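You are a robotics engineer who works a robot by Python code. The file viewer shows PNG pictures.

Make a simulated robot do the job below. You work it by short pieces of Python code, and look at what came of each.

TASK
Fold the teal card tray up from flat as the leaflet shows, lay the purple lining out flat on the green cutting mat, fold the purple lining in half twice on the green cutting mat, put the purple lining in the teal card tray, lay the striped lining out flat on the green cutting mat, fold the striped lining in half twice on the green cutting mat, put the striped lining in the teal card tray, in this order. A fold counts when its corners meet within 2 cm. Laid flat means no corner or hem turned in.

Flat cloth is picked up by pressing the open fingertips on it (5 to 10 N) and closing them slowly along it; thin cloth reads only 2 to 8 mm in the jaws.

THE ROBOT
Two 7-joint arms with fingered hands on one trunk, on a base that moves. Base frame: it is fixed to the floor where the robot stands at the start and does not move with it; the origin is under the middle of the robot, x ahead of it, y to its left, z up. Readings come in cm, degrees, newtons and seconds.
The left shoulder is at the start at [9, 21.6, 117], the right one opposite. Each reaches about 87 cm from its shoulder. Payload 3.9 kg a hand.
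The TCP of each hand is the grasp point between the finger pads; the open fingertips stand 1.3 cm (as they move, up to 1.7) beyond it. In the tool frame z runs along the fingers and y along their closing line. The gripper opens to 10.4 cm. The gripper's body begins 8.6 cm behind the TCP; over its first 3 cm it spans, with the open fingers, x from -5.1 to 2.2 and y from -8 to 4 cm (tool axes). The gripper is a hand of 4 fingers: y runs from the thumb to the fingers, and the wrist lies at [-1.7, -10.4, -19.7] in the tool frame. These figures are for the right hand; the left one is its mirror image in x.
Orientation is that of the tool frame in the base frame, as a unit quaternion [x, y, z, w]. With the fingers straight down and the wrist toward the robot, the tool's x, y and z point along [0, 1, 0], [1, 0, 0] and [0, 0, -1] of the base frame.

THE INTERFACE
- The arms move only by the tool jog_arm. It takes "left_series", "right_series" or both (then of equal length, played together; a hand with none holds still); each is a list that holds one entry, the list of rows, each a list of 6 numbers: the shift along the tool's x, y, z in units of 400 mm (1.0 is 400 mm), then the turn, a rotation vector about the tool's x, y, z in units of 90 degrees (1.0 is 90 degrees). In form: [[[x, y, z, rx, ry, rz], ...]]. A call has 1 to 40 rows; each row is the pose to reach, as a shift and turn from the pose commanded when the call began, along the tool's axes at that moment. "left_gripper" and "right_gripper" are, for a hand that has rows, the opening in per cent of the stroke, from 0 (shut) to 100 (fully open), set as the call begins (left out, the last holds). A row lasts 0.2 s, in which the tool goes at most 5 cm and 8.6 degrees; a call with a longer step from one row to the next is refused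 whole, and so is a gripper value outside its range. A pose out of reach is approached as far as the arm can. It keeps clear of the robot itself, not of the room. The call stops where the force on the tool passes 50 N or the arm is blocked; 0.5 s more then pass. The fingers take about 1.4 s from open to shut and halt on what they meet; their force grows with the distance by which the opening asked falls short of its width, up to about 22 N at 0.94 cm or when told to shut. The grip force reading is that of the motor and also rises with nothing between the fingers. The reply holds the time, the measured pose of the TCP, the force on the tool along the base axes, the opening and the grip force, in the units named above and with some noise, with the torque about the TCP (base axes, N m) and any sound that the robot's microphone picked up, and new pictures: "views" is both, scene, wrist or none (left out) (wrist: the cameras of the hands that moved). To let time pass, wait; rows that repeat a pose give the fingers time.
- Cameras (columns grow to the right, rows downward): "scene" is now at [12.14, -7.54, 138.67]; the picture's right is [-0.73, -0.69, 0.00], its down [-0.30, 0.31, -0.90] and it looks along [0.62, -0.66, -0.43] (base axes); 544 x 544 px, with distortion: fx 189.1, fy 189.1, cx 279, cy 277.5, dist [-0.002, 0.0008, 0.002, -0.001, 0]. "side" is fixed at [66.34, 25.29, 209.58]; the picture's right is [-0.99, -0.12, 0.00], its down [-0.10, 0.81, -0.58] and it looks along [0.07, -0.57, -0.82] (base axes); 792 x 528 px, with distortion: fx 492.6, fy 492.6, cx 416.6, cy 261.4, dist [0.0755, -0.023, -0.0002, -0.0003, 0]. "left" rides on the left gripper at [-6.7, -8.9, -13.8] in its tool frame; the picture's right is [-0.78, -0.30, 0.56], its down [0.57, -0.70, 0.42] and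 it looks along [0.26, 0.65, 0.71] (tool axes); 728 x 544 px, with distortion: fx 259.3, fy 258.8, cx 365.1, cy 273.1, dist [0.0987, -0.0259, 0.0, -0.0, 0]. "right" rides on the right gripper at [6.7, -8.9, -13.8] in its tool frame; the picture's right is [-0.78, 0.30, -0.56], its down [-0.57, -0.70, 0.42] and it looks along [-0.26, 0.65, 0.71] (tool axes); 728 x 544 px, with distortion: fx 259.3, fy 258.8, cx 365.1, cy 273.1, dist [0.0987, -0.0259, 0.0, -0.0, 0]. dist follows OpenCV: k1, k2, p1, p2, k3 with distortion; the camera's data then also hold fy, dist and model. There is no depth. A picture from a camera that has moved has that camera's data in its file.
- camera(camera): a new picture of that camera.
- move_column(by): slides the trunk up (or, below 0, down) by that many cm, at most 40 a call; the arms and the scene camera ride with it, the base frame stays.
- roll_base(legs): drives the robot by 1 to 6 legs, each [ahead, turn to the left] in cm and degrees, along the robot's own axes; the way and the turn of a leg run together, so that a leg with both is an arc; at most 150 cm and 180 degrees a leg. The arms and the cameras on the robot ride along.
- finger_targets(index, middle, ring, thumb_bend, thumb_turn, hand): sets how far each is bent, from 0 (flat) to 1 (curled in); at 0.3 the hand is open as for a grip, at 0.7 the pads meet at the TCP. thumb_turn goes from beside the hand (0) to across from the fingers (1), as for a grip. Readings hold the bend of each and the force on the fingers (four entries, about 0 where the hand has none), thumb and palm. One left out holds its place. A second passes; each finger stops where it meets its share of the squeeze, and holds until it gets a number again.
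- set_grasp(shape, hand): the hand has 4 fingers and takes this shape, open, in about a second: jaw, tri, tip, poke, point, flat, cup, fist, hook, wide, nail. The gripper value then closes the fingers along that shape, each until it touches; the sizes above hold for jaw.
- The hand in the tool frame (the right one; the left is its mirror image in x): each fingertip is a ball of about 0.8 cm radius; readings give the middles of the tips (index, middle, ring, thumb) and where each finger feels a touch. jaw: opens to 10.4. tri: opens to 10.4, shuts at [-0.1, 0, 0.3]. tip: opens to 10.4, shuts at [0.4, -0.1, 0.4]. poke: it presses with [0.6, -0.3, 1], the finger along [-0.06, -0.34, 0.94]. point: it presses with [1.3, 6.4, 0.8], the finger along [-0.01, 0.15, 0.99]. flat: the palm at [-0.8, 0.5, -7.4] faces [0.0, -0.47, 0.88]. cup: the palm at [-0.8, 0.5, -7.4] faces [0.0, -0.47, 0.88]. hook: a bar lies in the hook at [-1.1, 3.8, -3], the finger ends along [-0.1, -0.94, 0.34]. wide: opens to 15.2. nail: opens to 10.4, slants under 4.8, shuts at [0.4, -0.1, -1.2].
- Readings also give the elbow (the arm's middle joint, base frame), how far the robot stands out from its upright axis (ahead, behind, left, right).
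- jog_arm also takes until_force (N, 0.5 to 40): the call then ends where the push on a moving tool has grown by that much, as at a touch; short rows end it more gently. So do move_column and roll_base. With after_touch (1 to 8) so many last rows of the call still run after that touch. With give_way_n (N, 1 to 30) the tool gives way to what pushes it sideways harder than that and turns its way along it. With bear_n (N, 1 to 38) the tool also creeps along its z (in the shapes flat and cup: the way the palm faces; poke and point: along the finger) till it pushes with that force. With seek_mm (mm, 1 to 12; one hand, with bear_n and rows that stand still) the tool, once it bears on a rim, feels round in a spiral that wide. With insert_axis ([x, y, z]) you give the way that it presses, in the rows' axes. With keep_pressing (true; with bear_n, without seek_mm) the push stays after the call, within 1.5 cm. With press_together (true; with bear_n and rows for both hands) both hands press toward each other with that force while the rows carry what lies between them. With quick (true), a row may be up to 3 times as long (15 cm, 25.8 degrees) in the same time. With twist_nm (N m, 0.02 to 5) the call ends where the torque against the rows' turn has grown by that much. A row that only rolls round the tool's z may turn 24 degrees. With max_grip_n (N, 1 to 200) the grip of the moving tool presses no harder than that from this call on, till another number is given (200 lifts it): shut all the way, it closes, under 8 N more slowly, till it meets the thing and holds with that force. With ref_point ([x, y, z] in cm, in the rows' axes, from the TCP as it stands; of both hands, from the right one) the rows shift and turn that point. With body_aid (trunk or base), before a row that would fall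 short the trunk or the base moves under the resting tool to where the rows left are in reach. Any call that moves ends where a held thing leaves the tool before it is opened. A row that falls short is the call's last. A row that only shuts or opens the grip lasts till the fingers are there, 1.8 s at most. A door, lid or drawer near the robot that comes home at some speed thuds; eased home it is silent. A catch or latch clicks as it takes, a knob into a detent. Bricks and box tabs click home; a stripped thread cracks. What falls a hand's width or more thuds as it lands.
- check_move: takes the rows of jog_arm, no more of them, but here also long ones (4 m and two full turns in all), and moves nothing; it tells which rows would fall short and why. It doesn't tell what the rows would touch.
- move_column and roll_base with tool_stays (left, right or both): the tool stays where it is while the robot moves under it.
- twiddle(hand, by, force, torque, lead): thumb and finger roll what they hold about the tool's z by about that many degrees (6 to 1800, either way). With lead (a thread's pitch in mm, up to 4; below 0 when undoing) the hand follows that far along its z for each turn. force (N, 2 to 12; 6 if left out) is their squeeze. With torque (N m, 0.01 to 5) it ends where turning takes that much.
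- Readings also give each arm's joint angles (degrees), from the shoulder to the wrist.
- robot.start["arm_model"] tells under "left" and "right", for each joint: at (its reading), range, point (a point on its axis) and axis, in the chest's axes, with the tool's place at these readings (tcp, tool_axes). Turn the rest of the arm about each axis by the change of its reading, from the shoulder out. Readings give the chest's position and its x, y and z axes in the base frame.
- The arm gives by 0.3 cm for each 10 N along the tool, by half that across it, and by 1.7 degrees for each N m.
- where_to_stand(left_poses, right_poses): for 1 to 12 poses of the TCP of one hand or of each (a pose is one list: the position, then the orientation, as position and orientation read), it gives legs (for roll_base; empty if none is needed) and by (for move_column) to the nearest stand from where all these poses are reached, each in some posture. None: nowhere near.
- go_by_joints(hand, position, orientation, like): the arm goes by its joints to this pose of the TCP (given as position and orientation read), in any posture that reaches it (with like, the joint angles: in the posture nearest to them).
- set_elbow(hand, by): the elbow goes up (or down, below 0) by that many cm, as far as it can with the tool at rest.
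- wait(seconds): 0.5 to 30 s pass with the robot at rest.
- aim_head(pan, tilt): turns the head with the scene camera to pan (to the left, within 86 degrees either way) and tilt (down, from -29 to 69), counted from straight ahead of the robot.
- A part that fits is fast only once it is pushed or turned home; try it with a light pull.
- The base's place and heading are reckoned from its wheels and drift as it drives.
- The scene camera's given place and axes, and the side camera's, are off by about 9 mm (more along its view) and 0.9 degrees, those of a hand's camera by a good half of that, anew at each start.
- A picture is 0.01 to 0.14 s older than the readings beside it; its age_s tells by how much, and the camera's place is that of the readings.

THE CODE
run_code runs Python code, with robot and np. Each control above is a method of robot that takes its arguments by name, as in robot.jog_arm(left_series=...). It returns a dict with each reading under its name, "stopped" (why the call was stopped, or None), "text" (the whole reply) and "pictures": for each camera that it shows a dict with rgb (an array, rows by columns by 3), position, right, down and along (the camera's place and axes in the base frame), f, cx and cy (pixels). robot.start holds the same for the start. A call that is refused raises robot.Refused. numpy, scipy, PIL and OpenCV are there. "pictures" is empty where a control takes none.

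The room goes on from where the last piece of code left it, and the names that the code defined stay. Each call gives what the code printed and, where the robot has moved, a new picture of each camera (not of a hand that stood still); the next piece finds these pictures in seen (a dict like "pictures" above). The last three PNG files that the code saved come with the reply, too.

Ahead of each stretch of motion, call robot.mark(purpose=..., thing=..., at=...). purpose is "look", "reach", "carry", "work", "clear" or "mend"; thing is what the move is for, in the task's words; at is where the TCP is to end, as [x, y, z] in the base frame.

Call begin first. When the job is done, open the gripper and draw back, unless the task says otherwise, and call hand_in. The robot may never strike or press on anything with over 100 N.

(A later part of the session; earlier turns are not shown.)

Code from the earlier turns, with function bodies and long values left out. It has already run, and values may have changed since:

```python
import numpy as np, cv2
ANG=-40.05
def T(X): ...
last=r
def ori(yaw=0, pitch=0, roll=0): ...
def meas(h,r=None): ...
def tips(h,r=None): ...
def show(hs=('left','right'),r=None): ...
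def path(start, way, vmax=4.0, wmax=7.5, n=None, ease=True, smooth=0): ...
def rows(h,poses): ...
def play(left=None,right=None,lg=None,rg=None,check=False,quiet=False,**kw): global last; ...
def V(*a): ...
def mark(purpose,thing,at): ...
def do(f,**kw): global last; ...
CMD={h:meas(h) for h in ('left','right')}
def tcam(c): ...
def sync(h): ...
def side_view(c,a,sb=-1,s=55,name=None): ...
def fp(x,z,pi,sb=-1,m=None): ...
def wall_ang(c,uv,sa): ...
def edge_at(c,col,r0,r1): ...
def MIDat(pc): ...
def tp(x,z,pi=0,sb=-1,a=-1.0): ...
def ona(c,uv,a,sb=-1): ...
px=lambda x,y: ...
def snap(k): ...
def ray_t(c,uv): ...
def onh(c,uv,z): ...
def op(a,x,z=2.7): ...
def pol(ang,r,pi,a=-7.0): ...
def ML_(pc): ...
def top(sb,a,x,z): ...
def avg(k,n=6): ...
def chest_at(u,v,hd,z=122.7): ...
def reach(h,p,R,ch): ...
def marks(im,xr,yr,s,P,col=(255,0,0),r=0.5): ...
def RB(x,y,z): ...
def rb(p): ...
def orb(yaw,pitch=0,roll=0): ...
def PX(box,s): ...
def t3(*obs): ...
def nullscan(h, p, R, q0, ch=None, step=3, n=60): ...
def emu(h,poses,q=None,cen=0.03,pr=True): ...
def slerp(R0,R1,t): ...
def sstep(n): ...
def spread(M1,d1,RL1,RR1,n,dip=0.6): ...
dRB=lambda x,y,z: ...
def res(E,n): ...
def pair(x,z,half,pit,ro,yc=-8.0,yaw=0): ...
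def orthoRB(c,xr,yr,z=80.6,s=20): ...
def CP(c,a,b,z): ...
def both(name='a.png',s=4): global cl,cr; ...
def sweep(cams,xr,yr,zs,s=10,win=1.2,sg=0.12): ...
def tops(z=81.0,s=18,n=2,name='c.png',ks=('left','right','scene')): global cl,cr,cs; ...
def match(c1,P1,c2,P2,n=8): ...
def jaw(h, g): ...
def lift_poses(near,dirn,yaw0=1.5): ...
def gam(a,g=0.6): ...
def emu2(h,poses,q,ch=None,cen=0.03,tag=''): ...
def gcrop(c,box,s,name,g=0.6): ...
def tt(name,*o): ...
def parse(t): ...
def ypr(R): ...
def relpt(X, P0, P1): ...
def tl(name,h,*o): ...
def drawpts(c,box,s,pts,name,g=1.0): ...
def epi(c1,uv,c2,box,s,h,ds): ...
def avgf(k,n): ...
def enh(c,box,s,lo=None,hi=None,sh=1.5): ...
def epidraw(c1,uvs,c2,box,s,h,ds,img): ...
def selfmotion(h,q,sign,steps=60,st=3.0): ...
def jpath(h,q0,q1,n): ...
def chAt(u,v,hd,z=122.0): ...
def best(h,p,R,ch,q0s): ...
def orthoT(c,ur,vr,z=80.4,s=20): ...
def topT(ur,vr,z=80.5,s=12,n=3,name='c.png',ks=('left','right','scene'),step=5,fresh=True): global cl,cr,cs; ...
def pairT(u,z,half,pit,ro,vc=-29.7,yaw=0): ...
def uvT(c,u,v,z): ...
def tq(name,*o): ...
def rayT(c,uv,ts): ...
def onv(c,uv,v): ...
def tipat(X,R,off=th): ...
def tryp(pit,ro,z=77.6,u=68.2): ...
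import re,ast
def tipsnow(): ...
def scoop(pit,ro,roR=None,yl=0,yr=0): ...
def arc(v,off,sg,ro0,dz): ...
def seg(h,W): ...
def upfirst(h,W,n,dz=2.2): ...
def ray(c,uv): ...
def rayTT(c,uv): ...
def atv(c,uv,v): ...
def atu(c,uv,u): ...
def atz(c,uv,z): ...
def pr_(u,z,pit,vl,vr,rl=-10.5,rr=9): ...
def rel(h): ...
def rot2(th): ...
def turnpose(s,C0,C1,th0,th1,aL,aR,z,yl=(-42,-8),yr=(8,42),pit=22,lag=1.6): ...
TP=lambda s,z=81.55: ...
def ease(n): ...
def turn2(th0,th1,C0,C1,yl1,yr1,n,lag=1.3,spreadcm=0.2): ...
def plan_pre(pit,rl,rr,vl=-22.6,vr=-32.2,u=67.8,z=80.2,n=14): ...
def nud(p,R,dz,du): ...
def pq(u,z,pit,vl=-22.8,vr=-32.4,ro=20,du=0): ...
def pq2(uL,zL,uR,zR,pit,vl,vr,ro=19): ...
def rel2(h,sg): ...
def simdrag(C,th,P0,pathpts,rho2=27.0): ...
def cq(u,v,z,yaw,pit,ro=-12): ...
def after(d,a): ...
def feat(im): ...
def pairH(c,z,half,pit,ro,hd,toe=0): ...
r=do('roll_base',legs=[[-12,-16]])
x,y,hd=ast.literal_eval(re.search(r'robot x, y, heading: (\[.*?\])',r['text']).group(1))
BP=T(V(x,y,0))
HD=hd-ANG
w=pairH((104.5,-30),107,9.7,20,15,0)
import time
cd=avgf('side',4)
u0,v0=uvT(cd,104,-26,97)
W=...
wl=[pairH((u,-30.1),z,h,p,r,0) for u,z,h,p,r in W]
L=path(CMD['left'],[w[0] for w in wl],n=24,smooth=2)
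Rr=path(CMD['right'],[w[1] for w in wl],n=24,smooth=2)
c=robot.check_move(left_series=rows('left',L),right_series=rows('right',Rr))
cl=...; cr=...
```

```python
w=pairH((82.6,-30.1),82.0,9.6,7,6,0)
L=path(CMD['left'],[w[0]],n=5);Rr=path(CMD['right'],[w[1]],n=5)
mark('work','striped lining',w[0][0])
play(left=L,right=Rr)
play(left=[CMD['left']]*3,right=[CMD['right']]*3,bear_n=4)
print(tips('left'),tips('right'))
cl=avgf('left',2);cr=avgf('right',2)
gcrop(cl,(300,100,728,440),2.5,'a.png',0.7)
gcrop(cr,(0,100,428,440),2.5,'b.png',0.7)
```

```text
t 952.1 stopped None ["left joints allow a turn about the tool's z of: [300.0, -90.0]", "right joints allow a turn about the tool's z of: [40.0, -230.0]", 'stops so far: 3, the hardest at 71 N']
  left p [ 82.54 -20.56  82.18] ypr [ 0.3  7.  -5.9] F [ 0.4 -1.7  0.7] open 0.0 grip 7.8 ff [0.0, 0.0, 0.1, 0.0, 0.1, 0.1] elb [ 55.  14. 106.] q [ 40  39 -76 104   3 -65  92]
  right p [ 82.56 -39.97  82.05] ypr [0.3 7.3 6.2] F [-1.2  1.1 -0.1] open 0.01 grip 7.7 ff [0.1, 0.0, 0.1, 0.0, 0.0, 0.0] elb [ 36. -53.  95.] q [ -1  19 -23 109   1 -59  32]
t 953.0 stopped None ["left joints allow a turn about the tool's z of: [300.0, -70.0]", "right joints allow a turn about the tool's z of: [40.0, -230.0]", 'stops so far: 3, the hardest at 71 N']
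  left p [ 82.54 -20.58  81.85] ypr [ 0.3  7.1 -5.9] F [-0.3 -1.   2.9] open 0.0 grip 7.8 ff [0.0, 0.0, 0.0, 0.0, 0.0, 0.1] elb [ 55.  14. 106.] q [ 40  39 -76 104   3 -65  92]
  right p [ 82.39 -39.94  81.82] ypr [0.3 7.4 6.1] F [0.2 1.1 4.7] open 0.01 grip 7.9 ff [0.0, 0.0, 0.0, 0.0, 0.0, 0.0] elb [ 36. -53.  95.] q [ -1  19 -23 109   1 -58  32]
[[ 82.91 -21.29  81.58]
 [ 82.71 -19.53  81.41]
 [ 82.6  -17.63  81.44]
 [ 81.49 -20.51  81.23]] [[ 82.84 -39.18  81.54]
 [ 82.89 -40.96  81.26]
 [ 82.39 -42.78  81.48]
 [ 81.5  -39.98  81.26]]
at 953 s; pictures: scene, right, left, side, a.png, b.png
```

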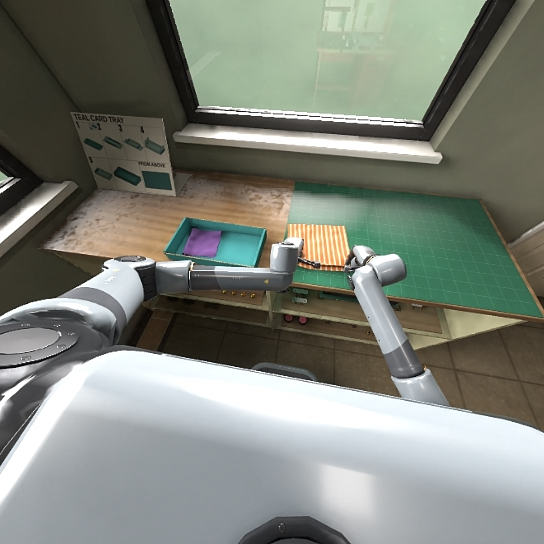

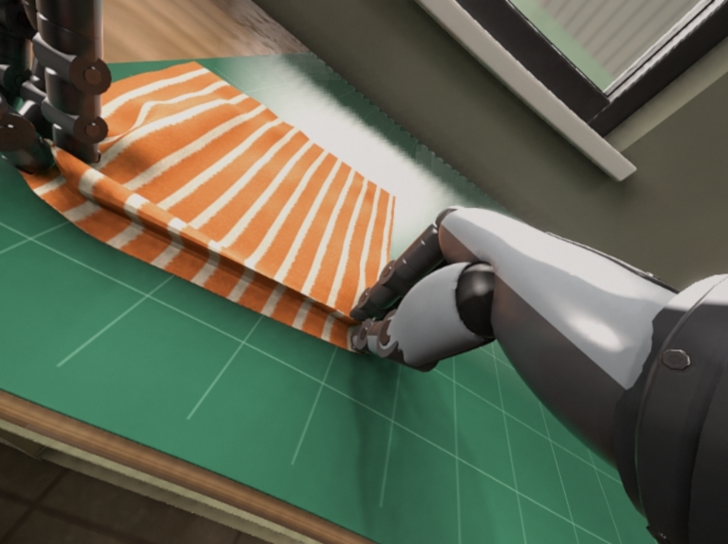

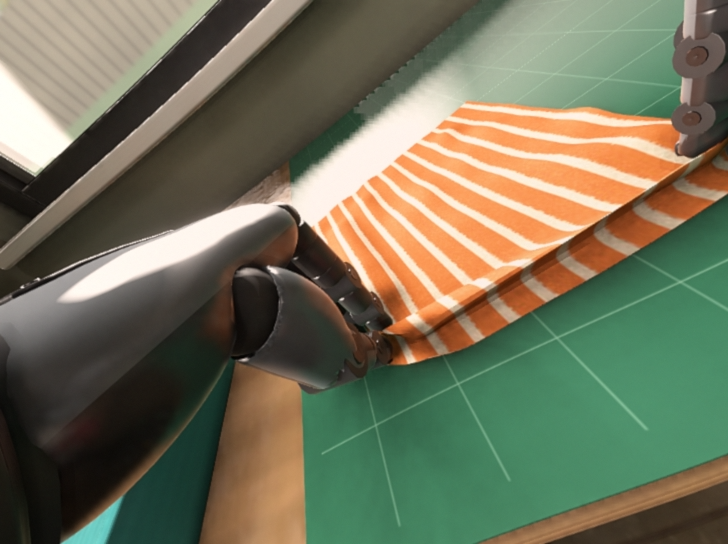

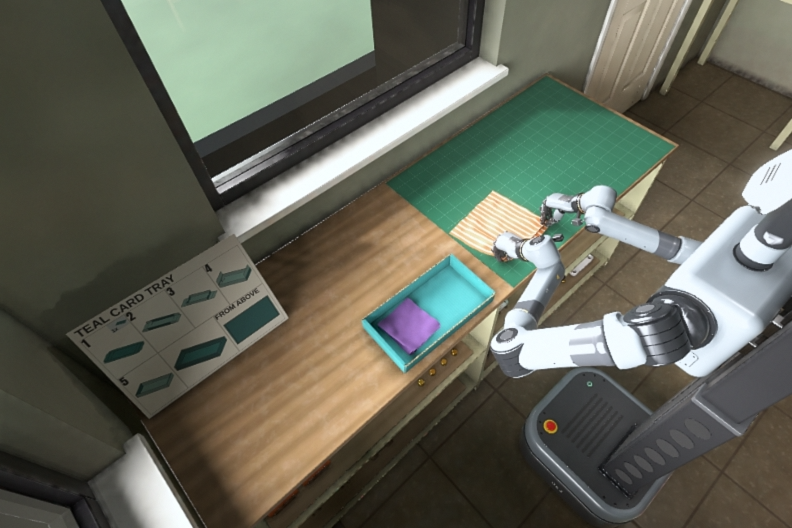

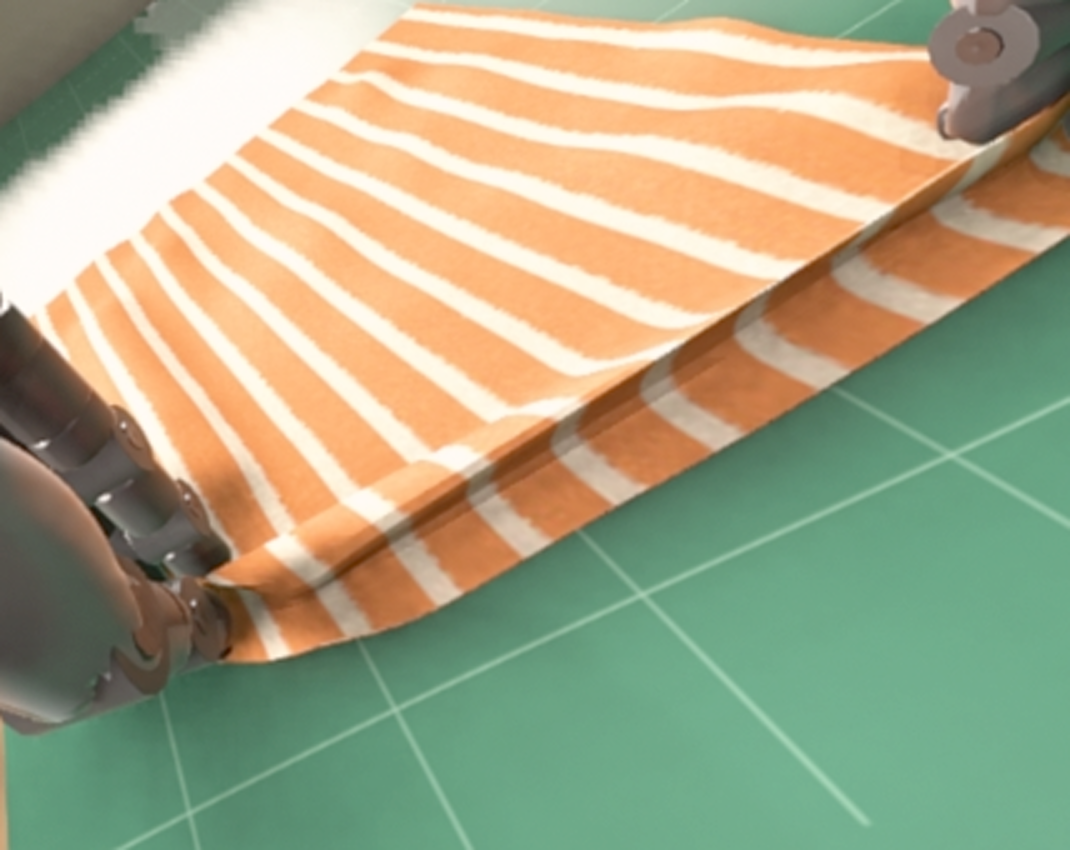

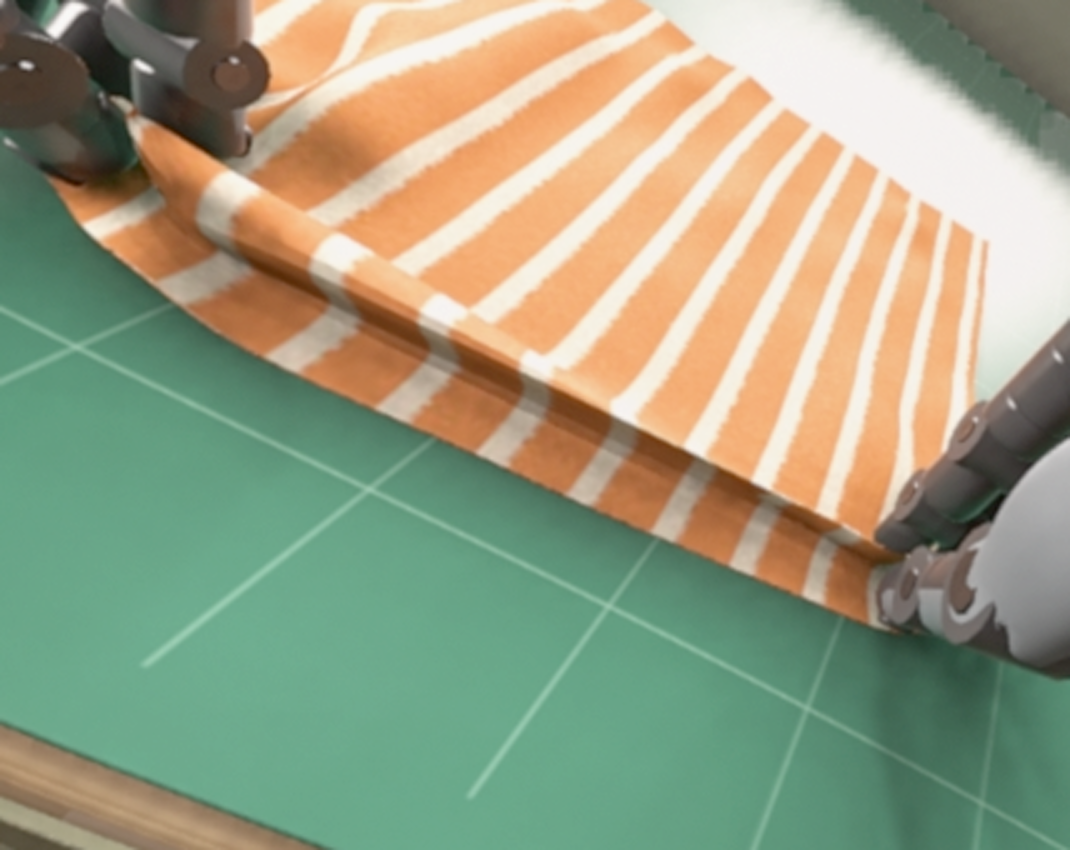

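```python
def shifted(h,ds): 
    p,R=CMD[h];return [(p+V(*d),R) for d in ds]
ds=[(0,0,0)]*3+[(-3.0*s,-0.6*s,0) for s in ease(9)]
mark('work','striped lining',CMD['left'][0]+V(-3,-0.6,0))
play(left=shifted('left',ds),right=shifted('right',ds),lg=35,rg=35,bear_n=4)
print(tips('left')[3],tips('right')[3])
cl=avgf('left',2);cr=avgf('right',2)
gcrop(cl,(300,100,728,440),2.5,'a.png',0.7)
gcrop(cr,(0,60,428,440),2.5,'b.png',0.7)
topT((72,110),(-48,-12),80.5,12,name='c.png')
```

```text
t 956.7 stopped None ["left joints allow a turn about the tool's z of: [270.0, -70.0]", "right joints allow a turn about the tool's z of: [40.0, -240.0]", 'stops so far: 3, the hardest at 71 N']
  left p [ 79.63 -21.1   81.86] ypr [ 0.1  7.3 -5.9] F [1.6 0.3 5.9] open 2.44 grip 0.3 ff [0.0, 0.1, 0.1, 0.1, 0.0, 0.0] elb [ 53.  14. 105.] q [ 38  39 -77 108   0 -68  94]
  right p [ 79.54 -40.43  82.02] ypr [0.3 7.4 6.1] F [ 1.3 -0.1  4.5] open 3.69 grip 0.1 ff [0.0, 0.0, 0.1, 0.0, 0.2, 0.0] elb [ 34. -53.  95.] q [ -6  20 -23 114   0 -58  32]
[ 78.01 -21.06  81.42] [ 76.79 -40.34  81.35]
at 957 s; pictures: scene, right, left, side, a.png, b.png, c.png
```

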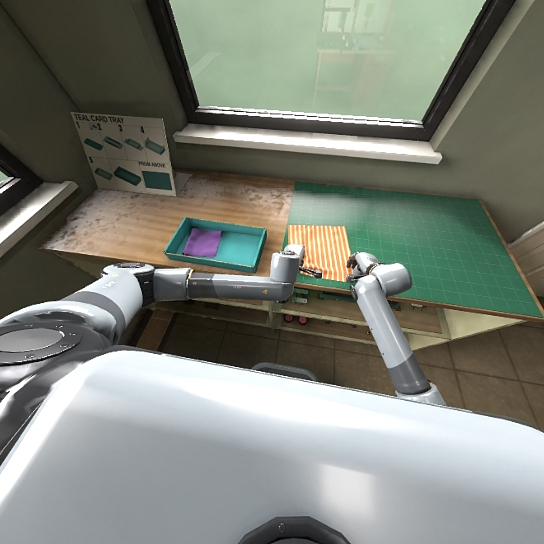

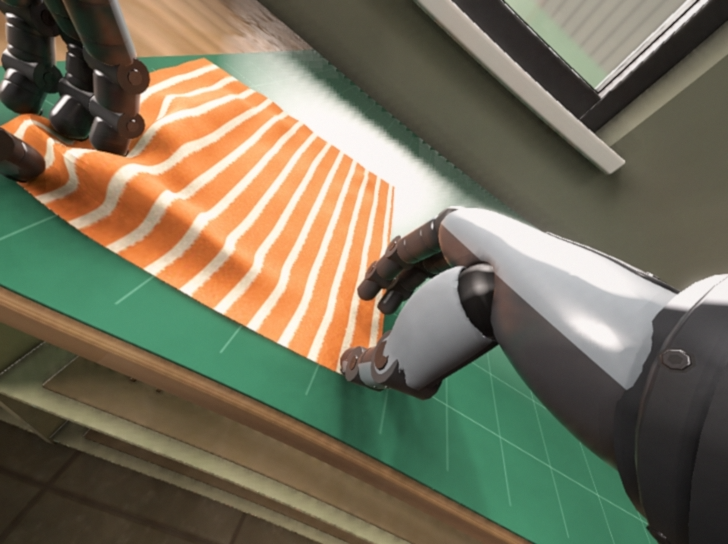

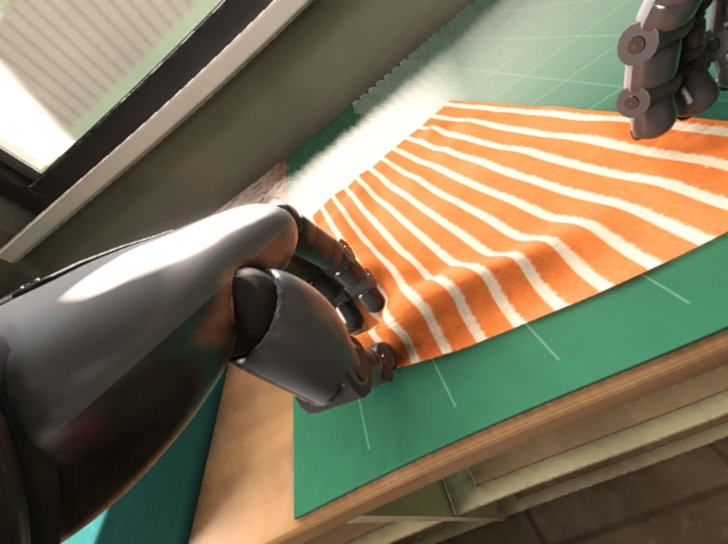

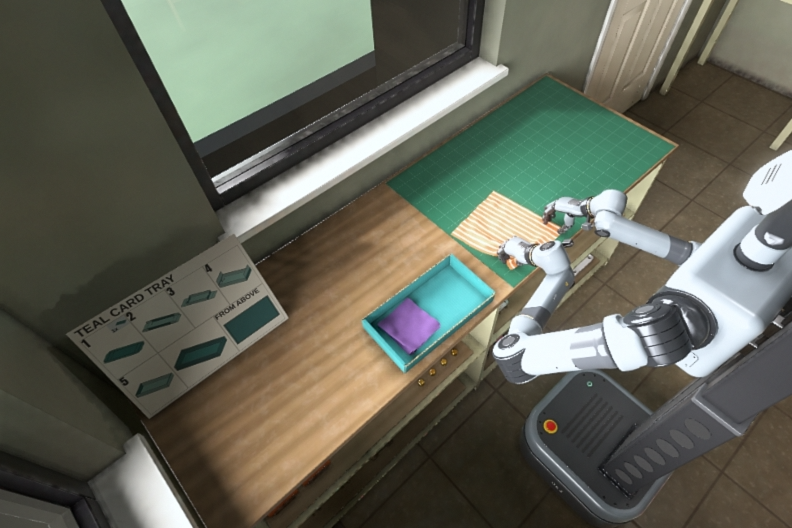

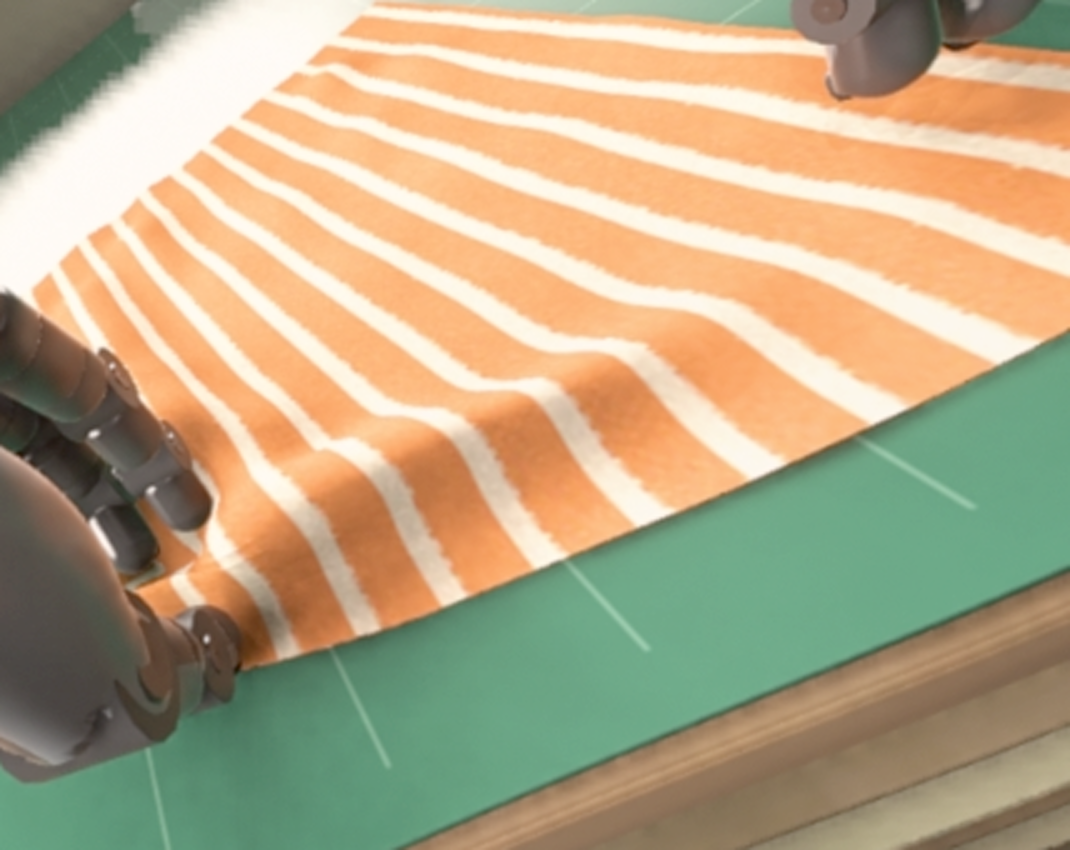

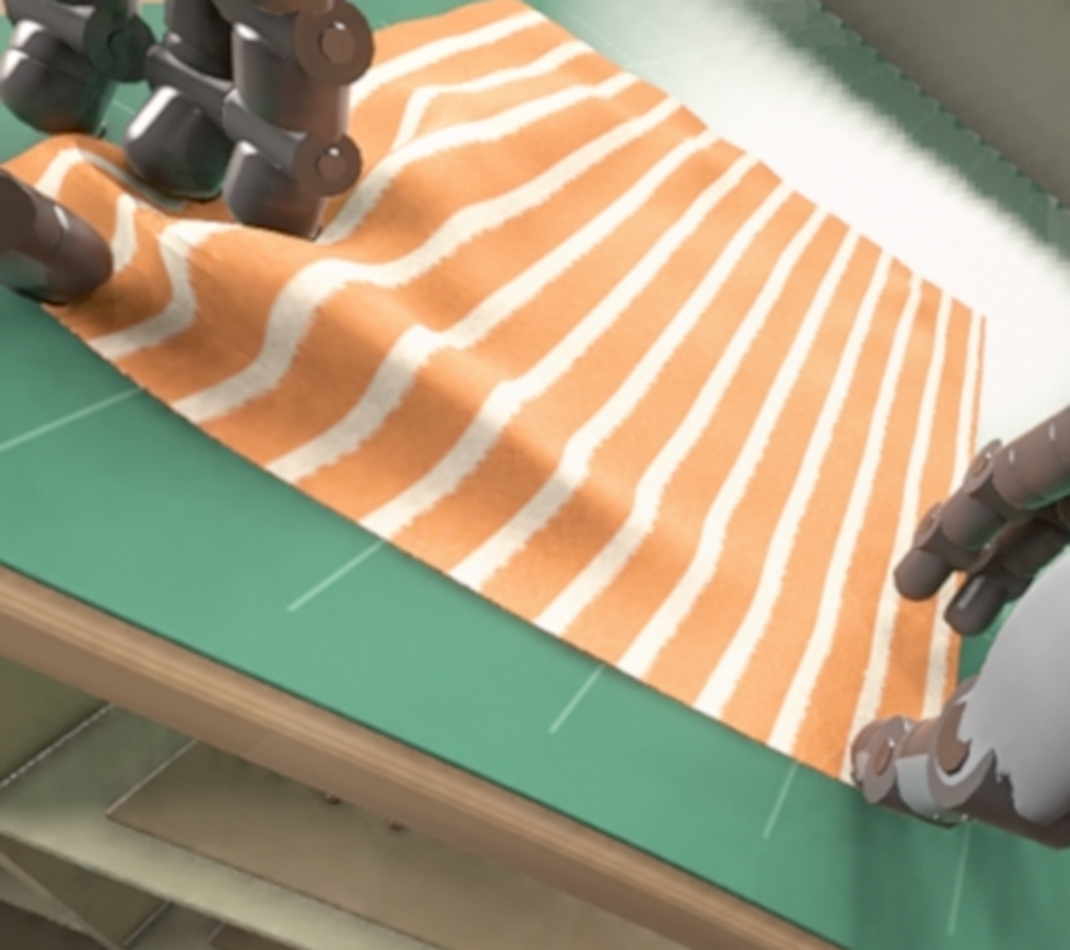

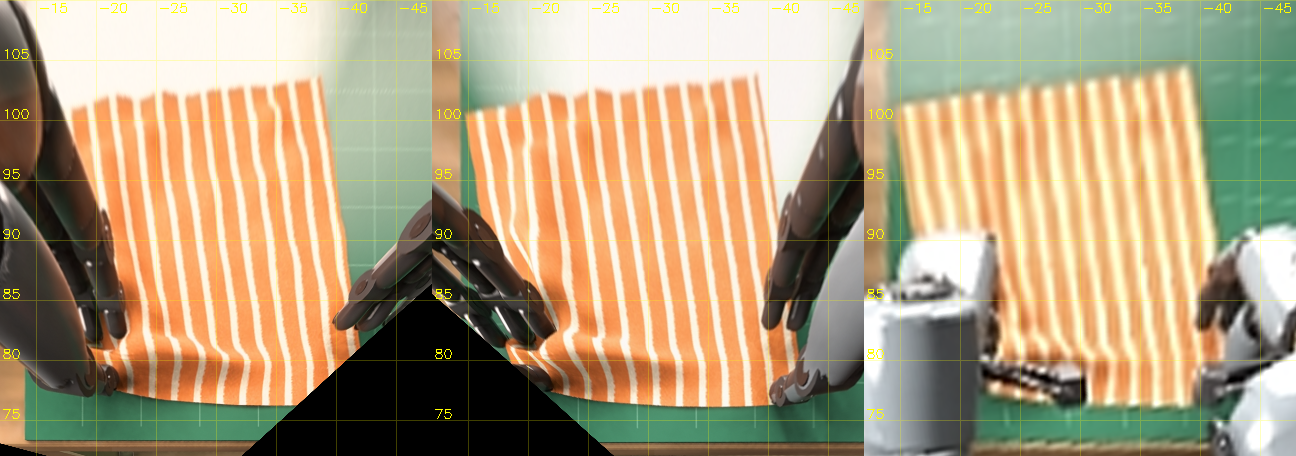

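```python
def dragposes(h,dxy,R1,n,still=0,rotfirst=0.5):
    p0,R0=CMD[h];pm,Rm=meas(h);off=(tips(h)[3]-pm)@Rm
    out=[(p0,R0)]*still
    for s in ease(n):
        R=slerp(R0,R1,min(1,s/rotfirst))
        d=dxy(s) if callable(dxy) else np.array(dxy)*s
        out.append((p0+R0@off-R@off+V(d[0],d[1],0),R))
    return out
L=dragposes('left',(-2.2,1.5),ori(0,22,-6),12);Rr=dragposes('right',(-1.2,1.4),ori(0,22,6),12)
mark('work','striped lining',L[-1][0])
play(left=L,right=Rr,bear_n=4)
print(tips('left')[3],tips('right')[3])
cl=avgf('left',2);cr=avgf('right',2)
gcrop(cl,(300,100,728,440),2.5,'a.png',0.7)
gcrop(cr,(0,60,428,440),2.5,'b.png',0.7)
topT((70,108),(-48,-12),80.5,12,name='c.png')
```

```text
t 959.6 stopped None ["left joints allow a turn about the tool's z of: [290.0, -70.0]", "right joints allow a turn about the tool's z of: [20.0, -70.0]", 'stops so far: 3, the hardest at 71 N']
  left p [ 77.4  -19.78  81.91] ypr [ 0.5 22.1 -6.3] F [ 1.8 -0.3  7.3] open 2.35 grip 0.5 ff [0.0, 0.0, 0.0, 0.0, 0.0, 0.0] elb [ 50.  16. 103.] q [ 30  42 -81 109 -27 -67 104]
  right p [ 77.96 -39.14  82.56] ypr [ 0.3 21.7  5.6] F [ 1.5 -1.   6.4] open 3.61 grip 0.0 ff [0.0, 0.1, 0.0, 0.1, 0.0, 0.1] elb [ 28. -50.  95.] q [-17  15 -24 116 -17 -39  35]
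[ 76.2  -20.    81.28] [ 75.54 -39.11  81.31]
at 960 s; pictures: scene, right, left, side, a.png, b.png, c.png
```

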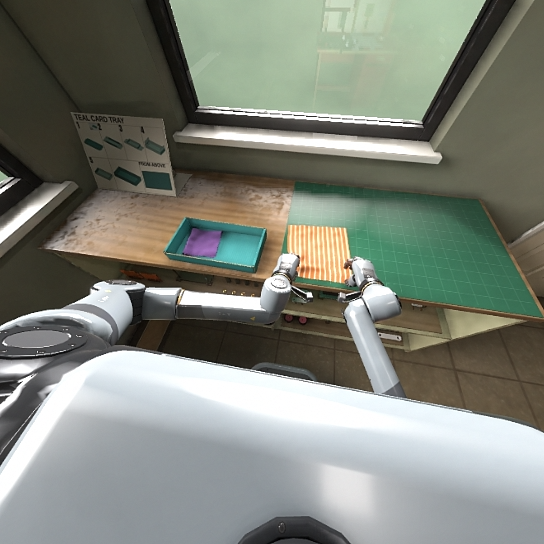

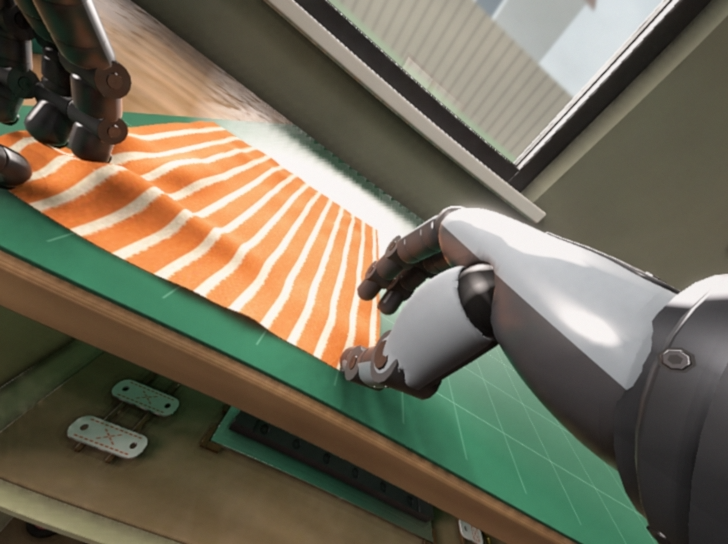

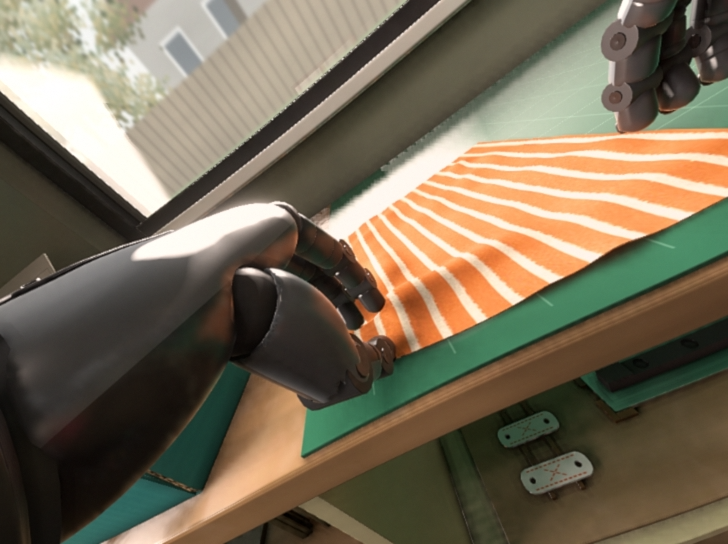

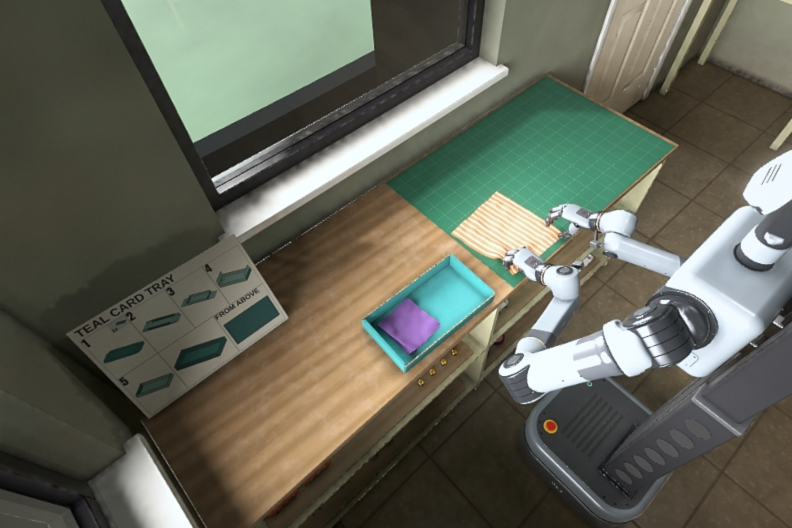

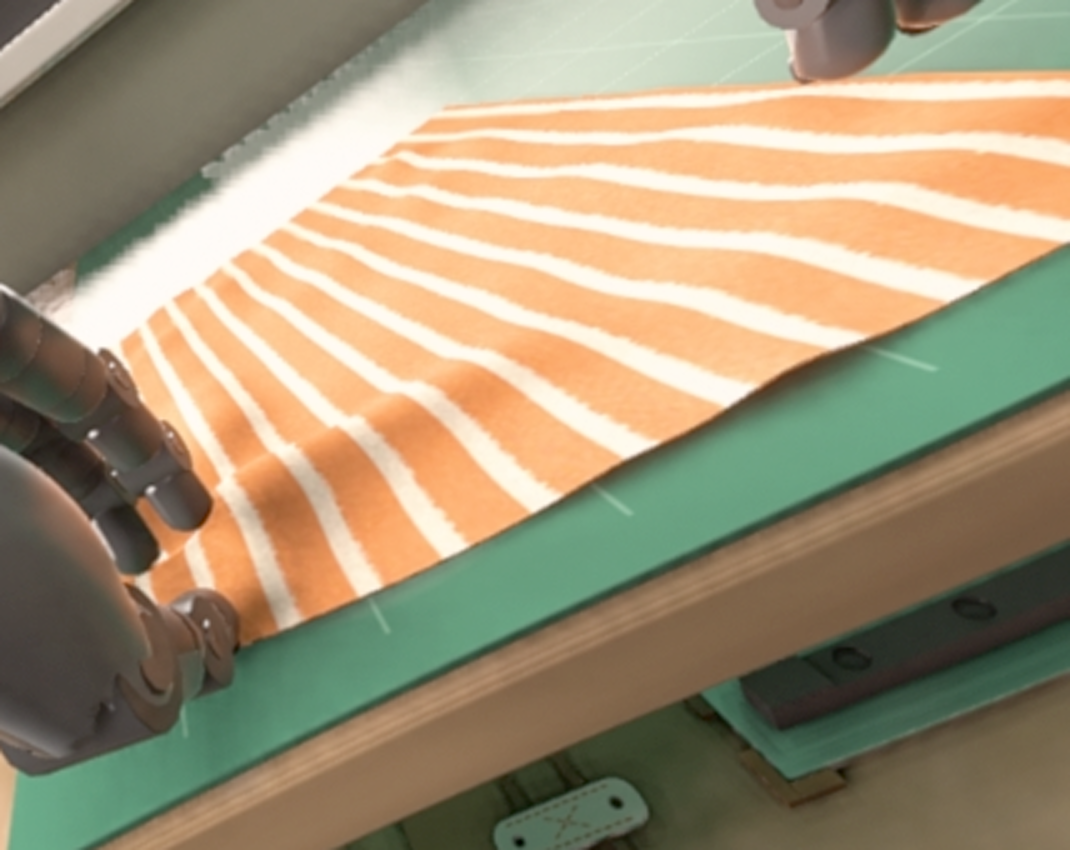

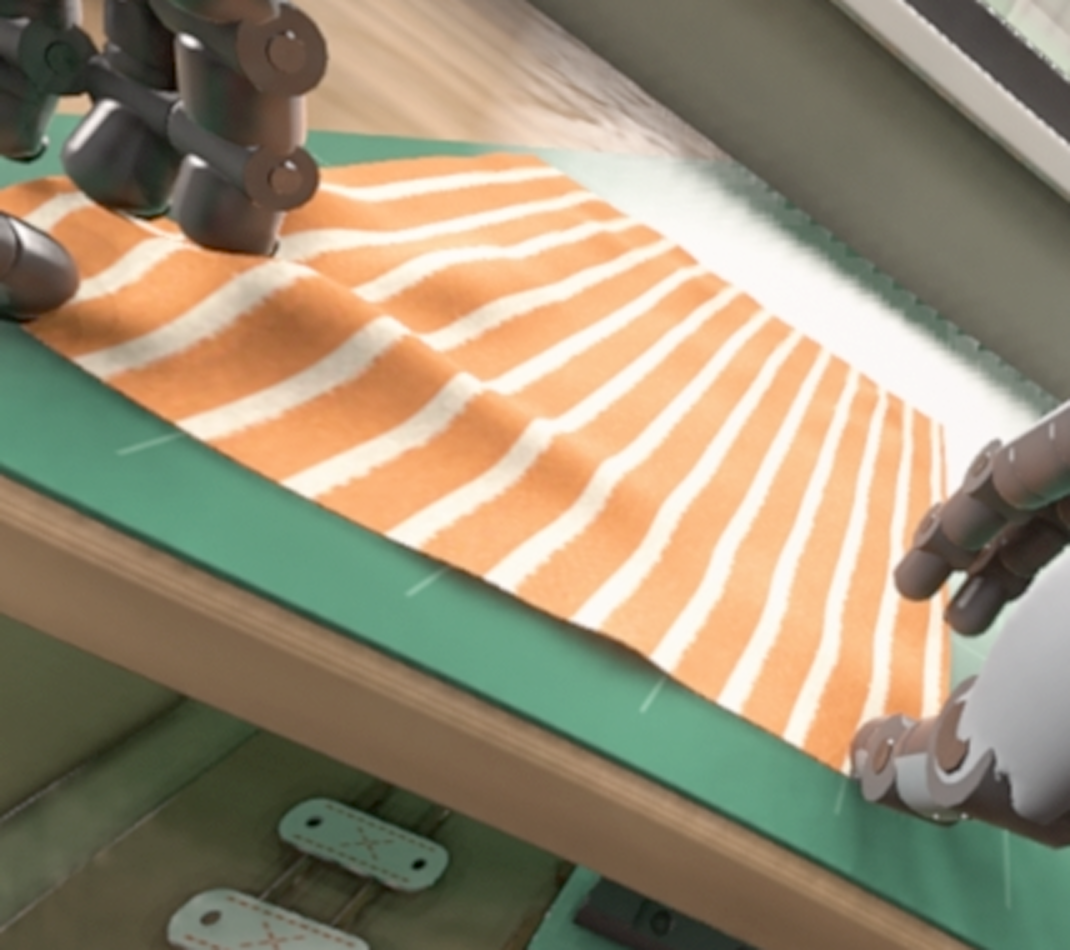

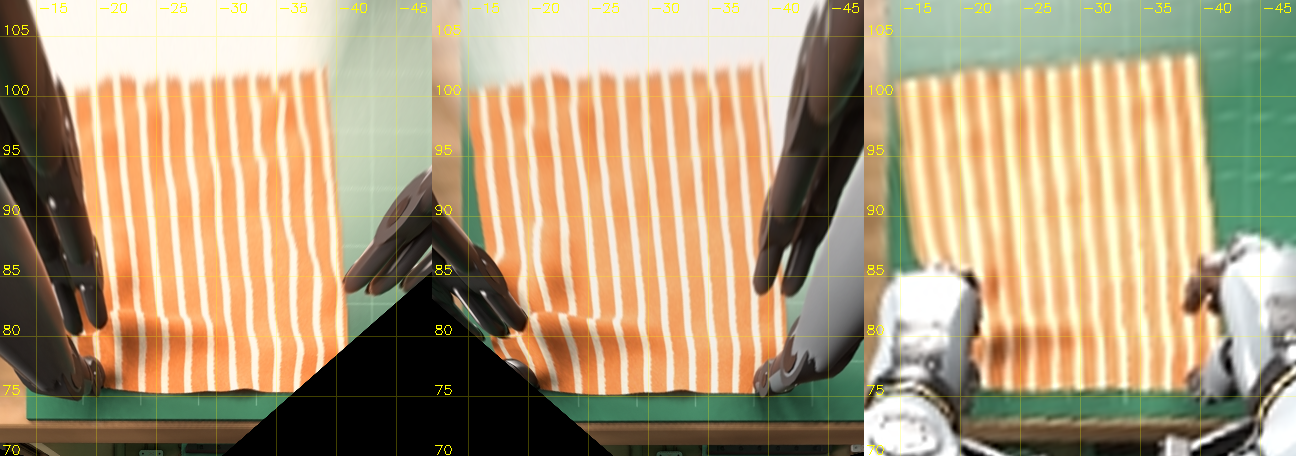

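```python
ds=[(0,0,0.3),(0,0,0.8),(0,0,1.6),(0,0,2.8),(0,0,4.2),(0,0,5.2),(0,0,5.6)]
mark('clear','striped lining',CMD['left'][0]+V(0,0,5.6))
play(left=shifted('left',ds),right=shifted('right',ds),lg=25,rg=25)
print(tips('left')[3],tips('right')[3])
cl=avgf('left',2);cr=avgf('right',2)
gcrop(cl,(300,140,728,480),2.5,'a.png',0.7)
gcrop(cr,(0,120,428,480),2.5,'b.png',0.7)
topT((70,108),(-48,-12),80.5,12,name='c.png')
```

```text
t 961.5 stopped None ["left joints allow a turn about the tool's z of: [250.0, -70.0]", "right joints allow a turn about the tool's z of: [30.0, -310.0]", 'stops so far: 3, the hardest at 71 N']
  left p [ 77.36 -19.74  87.33] ypr [ 0.4 21.9 -6.2] F [-0.5  0.5 -0.1] open 2.73 grip 0.0 ff [0.0, 0.0, 0.0, 0.1, 0.1, 0.0] elb [ 50.  17. 105.] q [ 32  45 -78 118 -21 -72  98]
  right p [ 78.02 -39.06  87.92] ypr [ 0.3 21.7  5.6] F [-0.5 -0.7 -0.4] open 2.57 grip 0.1 ff [0.0, 0.0, 0.0, 0.1, 0.0, 0.1] elb [ 29. -52.  95.] q [-16  17 -24 124 -14 -48  33]
[ 75.41 -19.76  86.19] [ 76.1  -39.07  86.84]
at 961 s; pictures: scene, right, left, side, a.png, b.png, c.png
```

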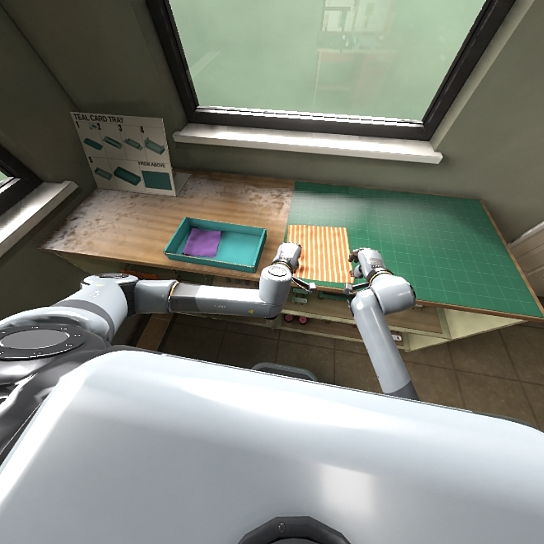

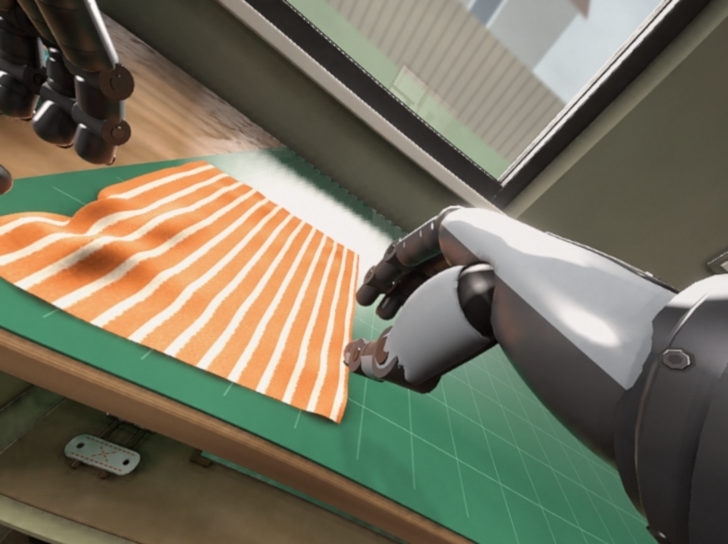

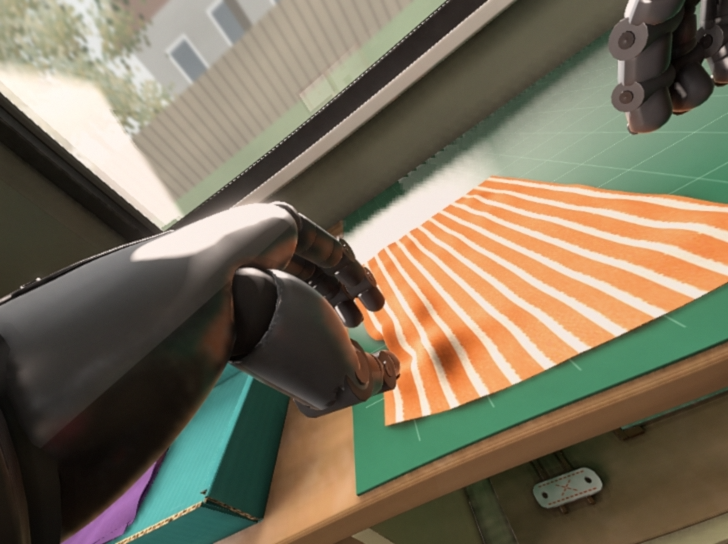

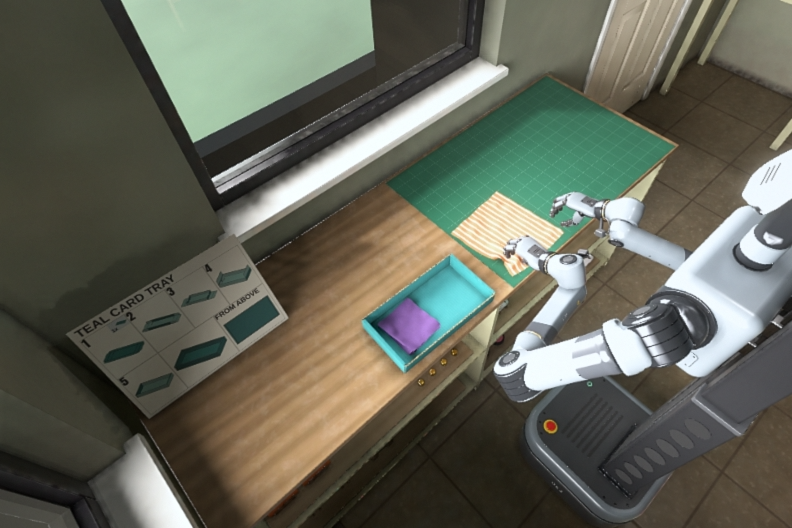

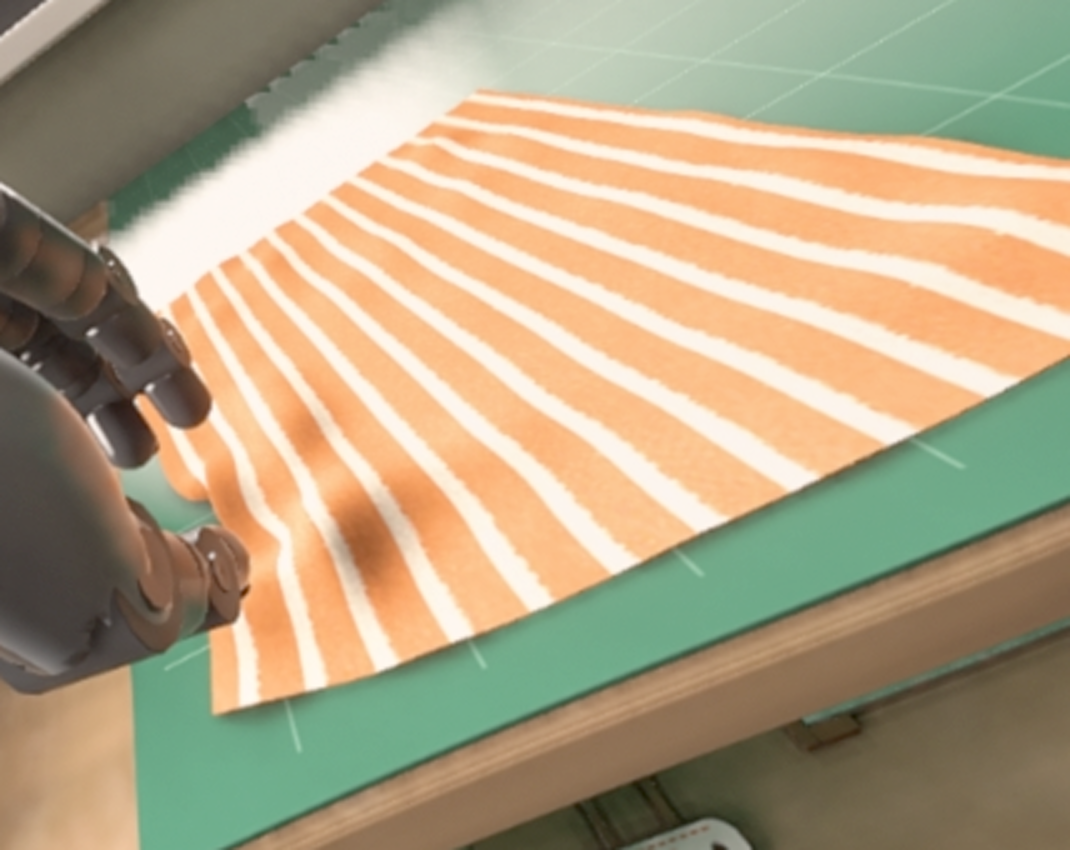

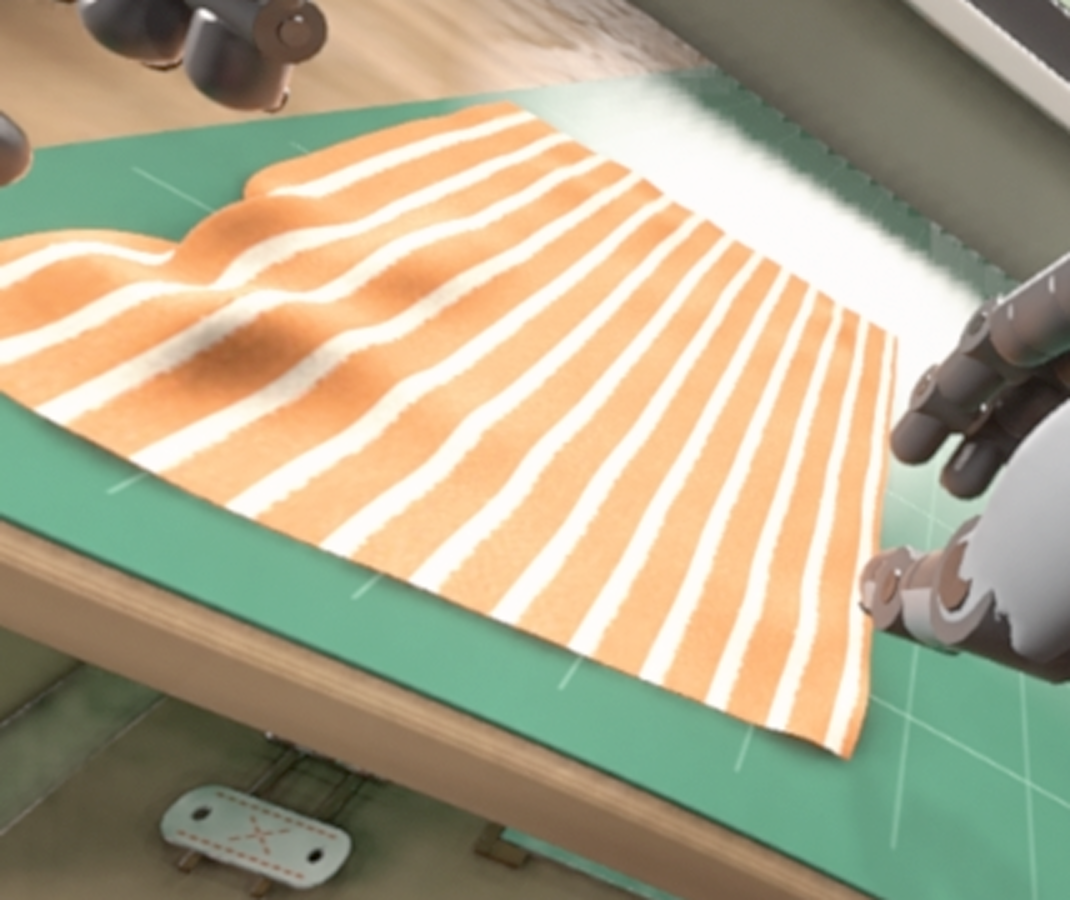

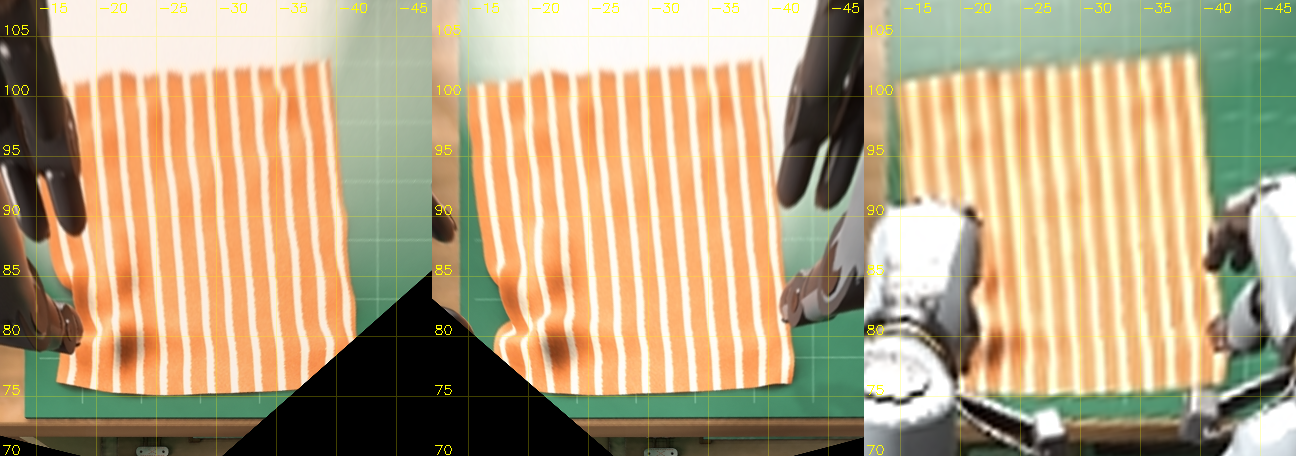

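```python
cd=avgf('side',10);cl=avgf('left',4);cr=avgf('right',4)
u0,v0=uvT(cd,85,-22,80.5);gcrop(cd,(int(u0)-55,int(v0)-45,int(u0)+55,int(v0)+40),10,'a.png',1.2)
gcrop(cl,(340,250,500,440),5.5,'b.png',1.2)
gcrop(cr,(0,160,200,320),5.5,'c.png',1.2)
```

```text
at 961 s; pictures: a.png, b.png, c.png
```

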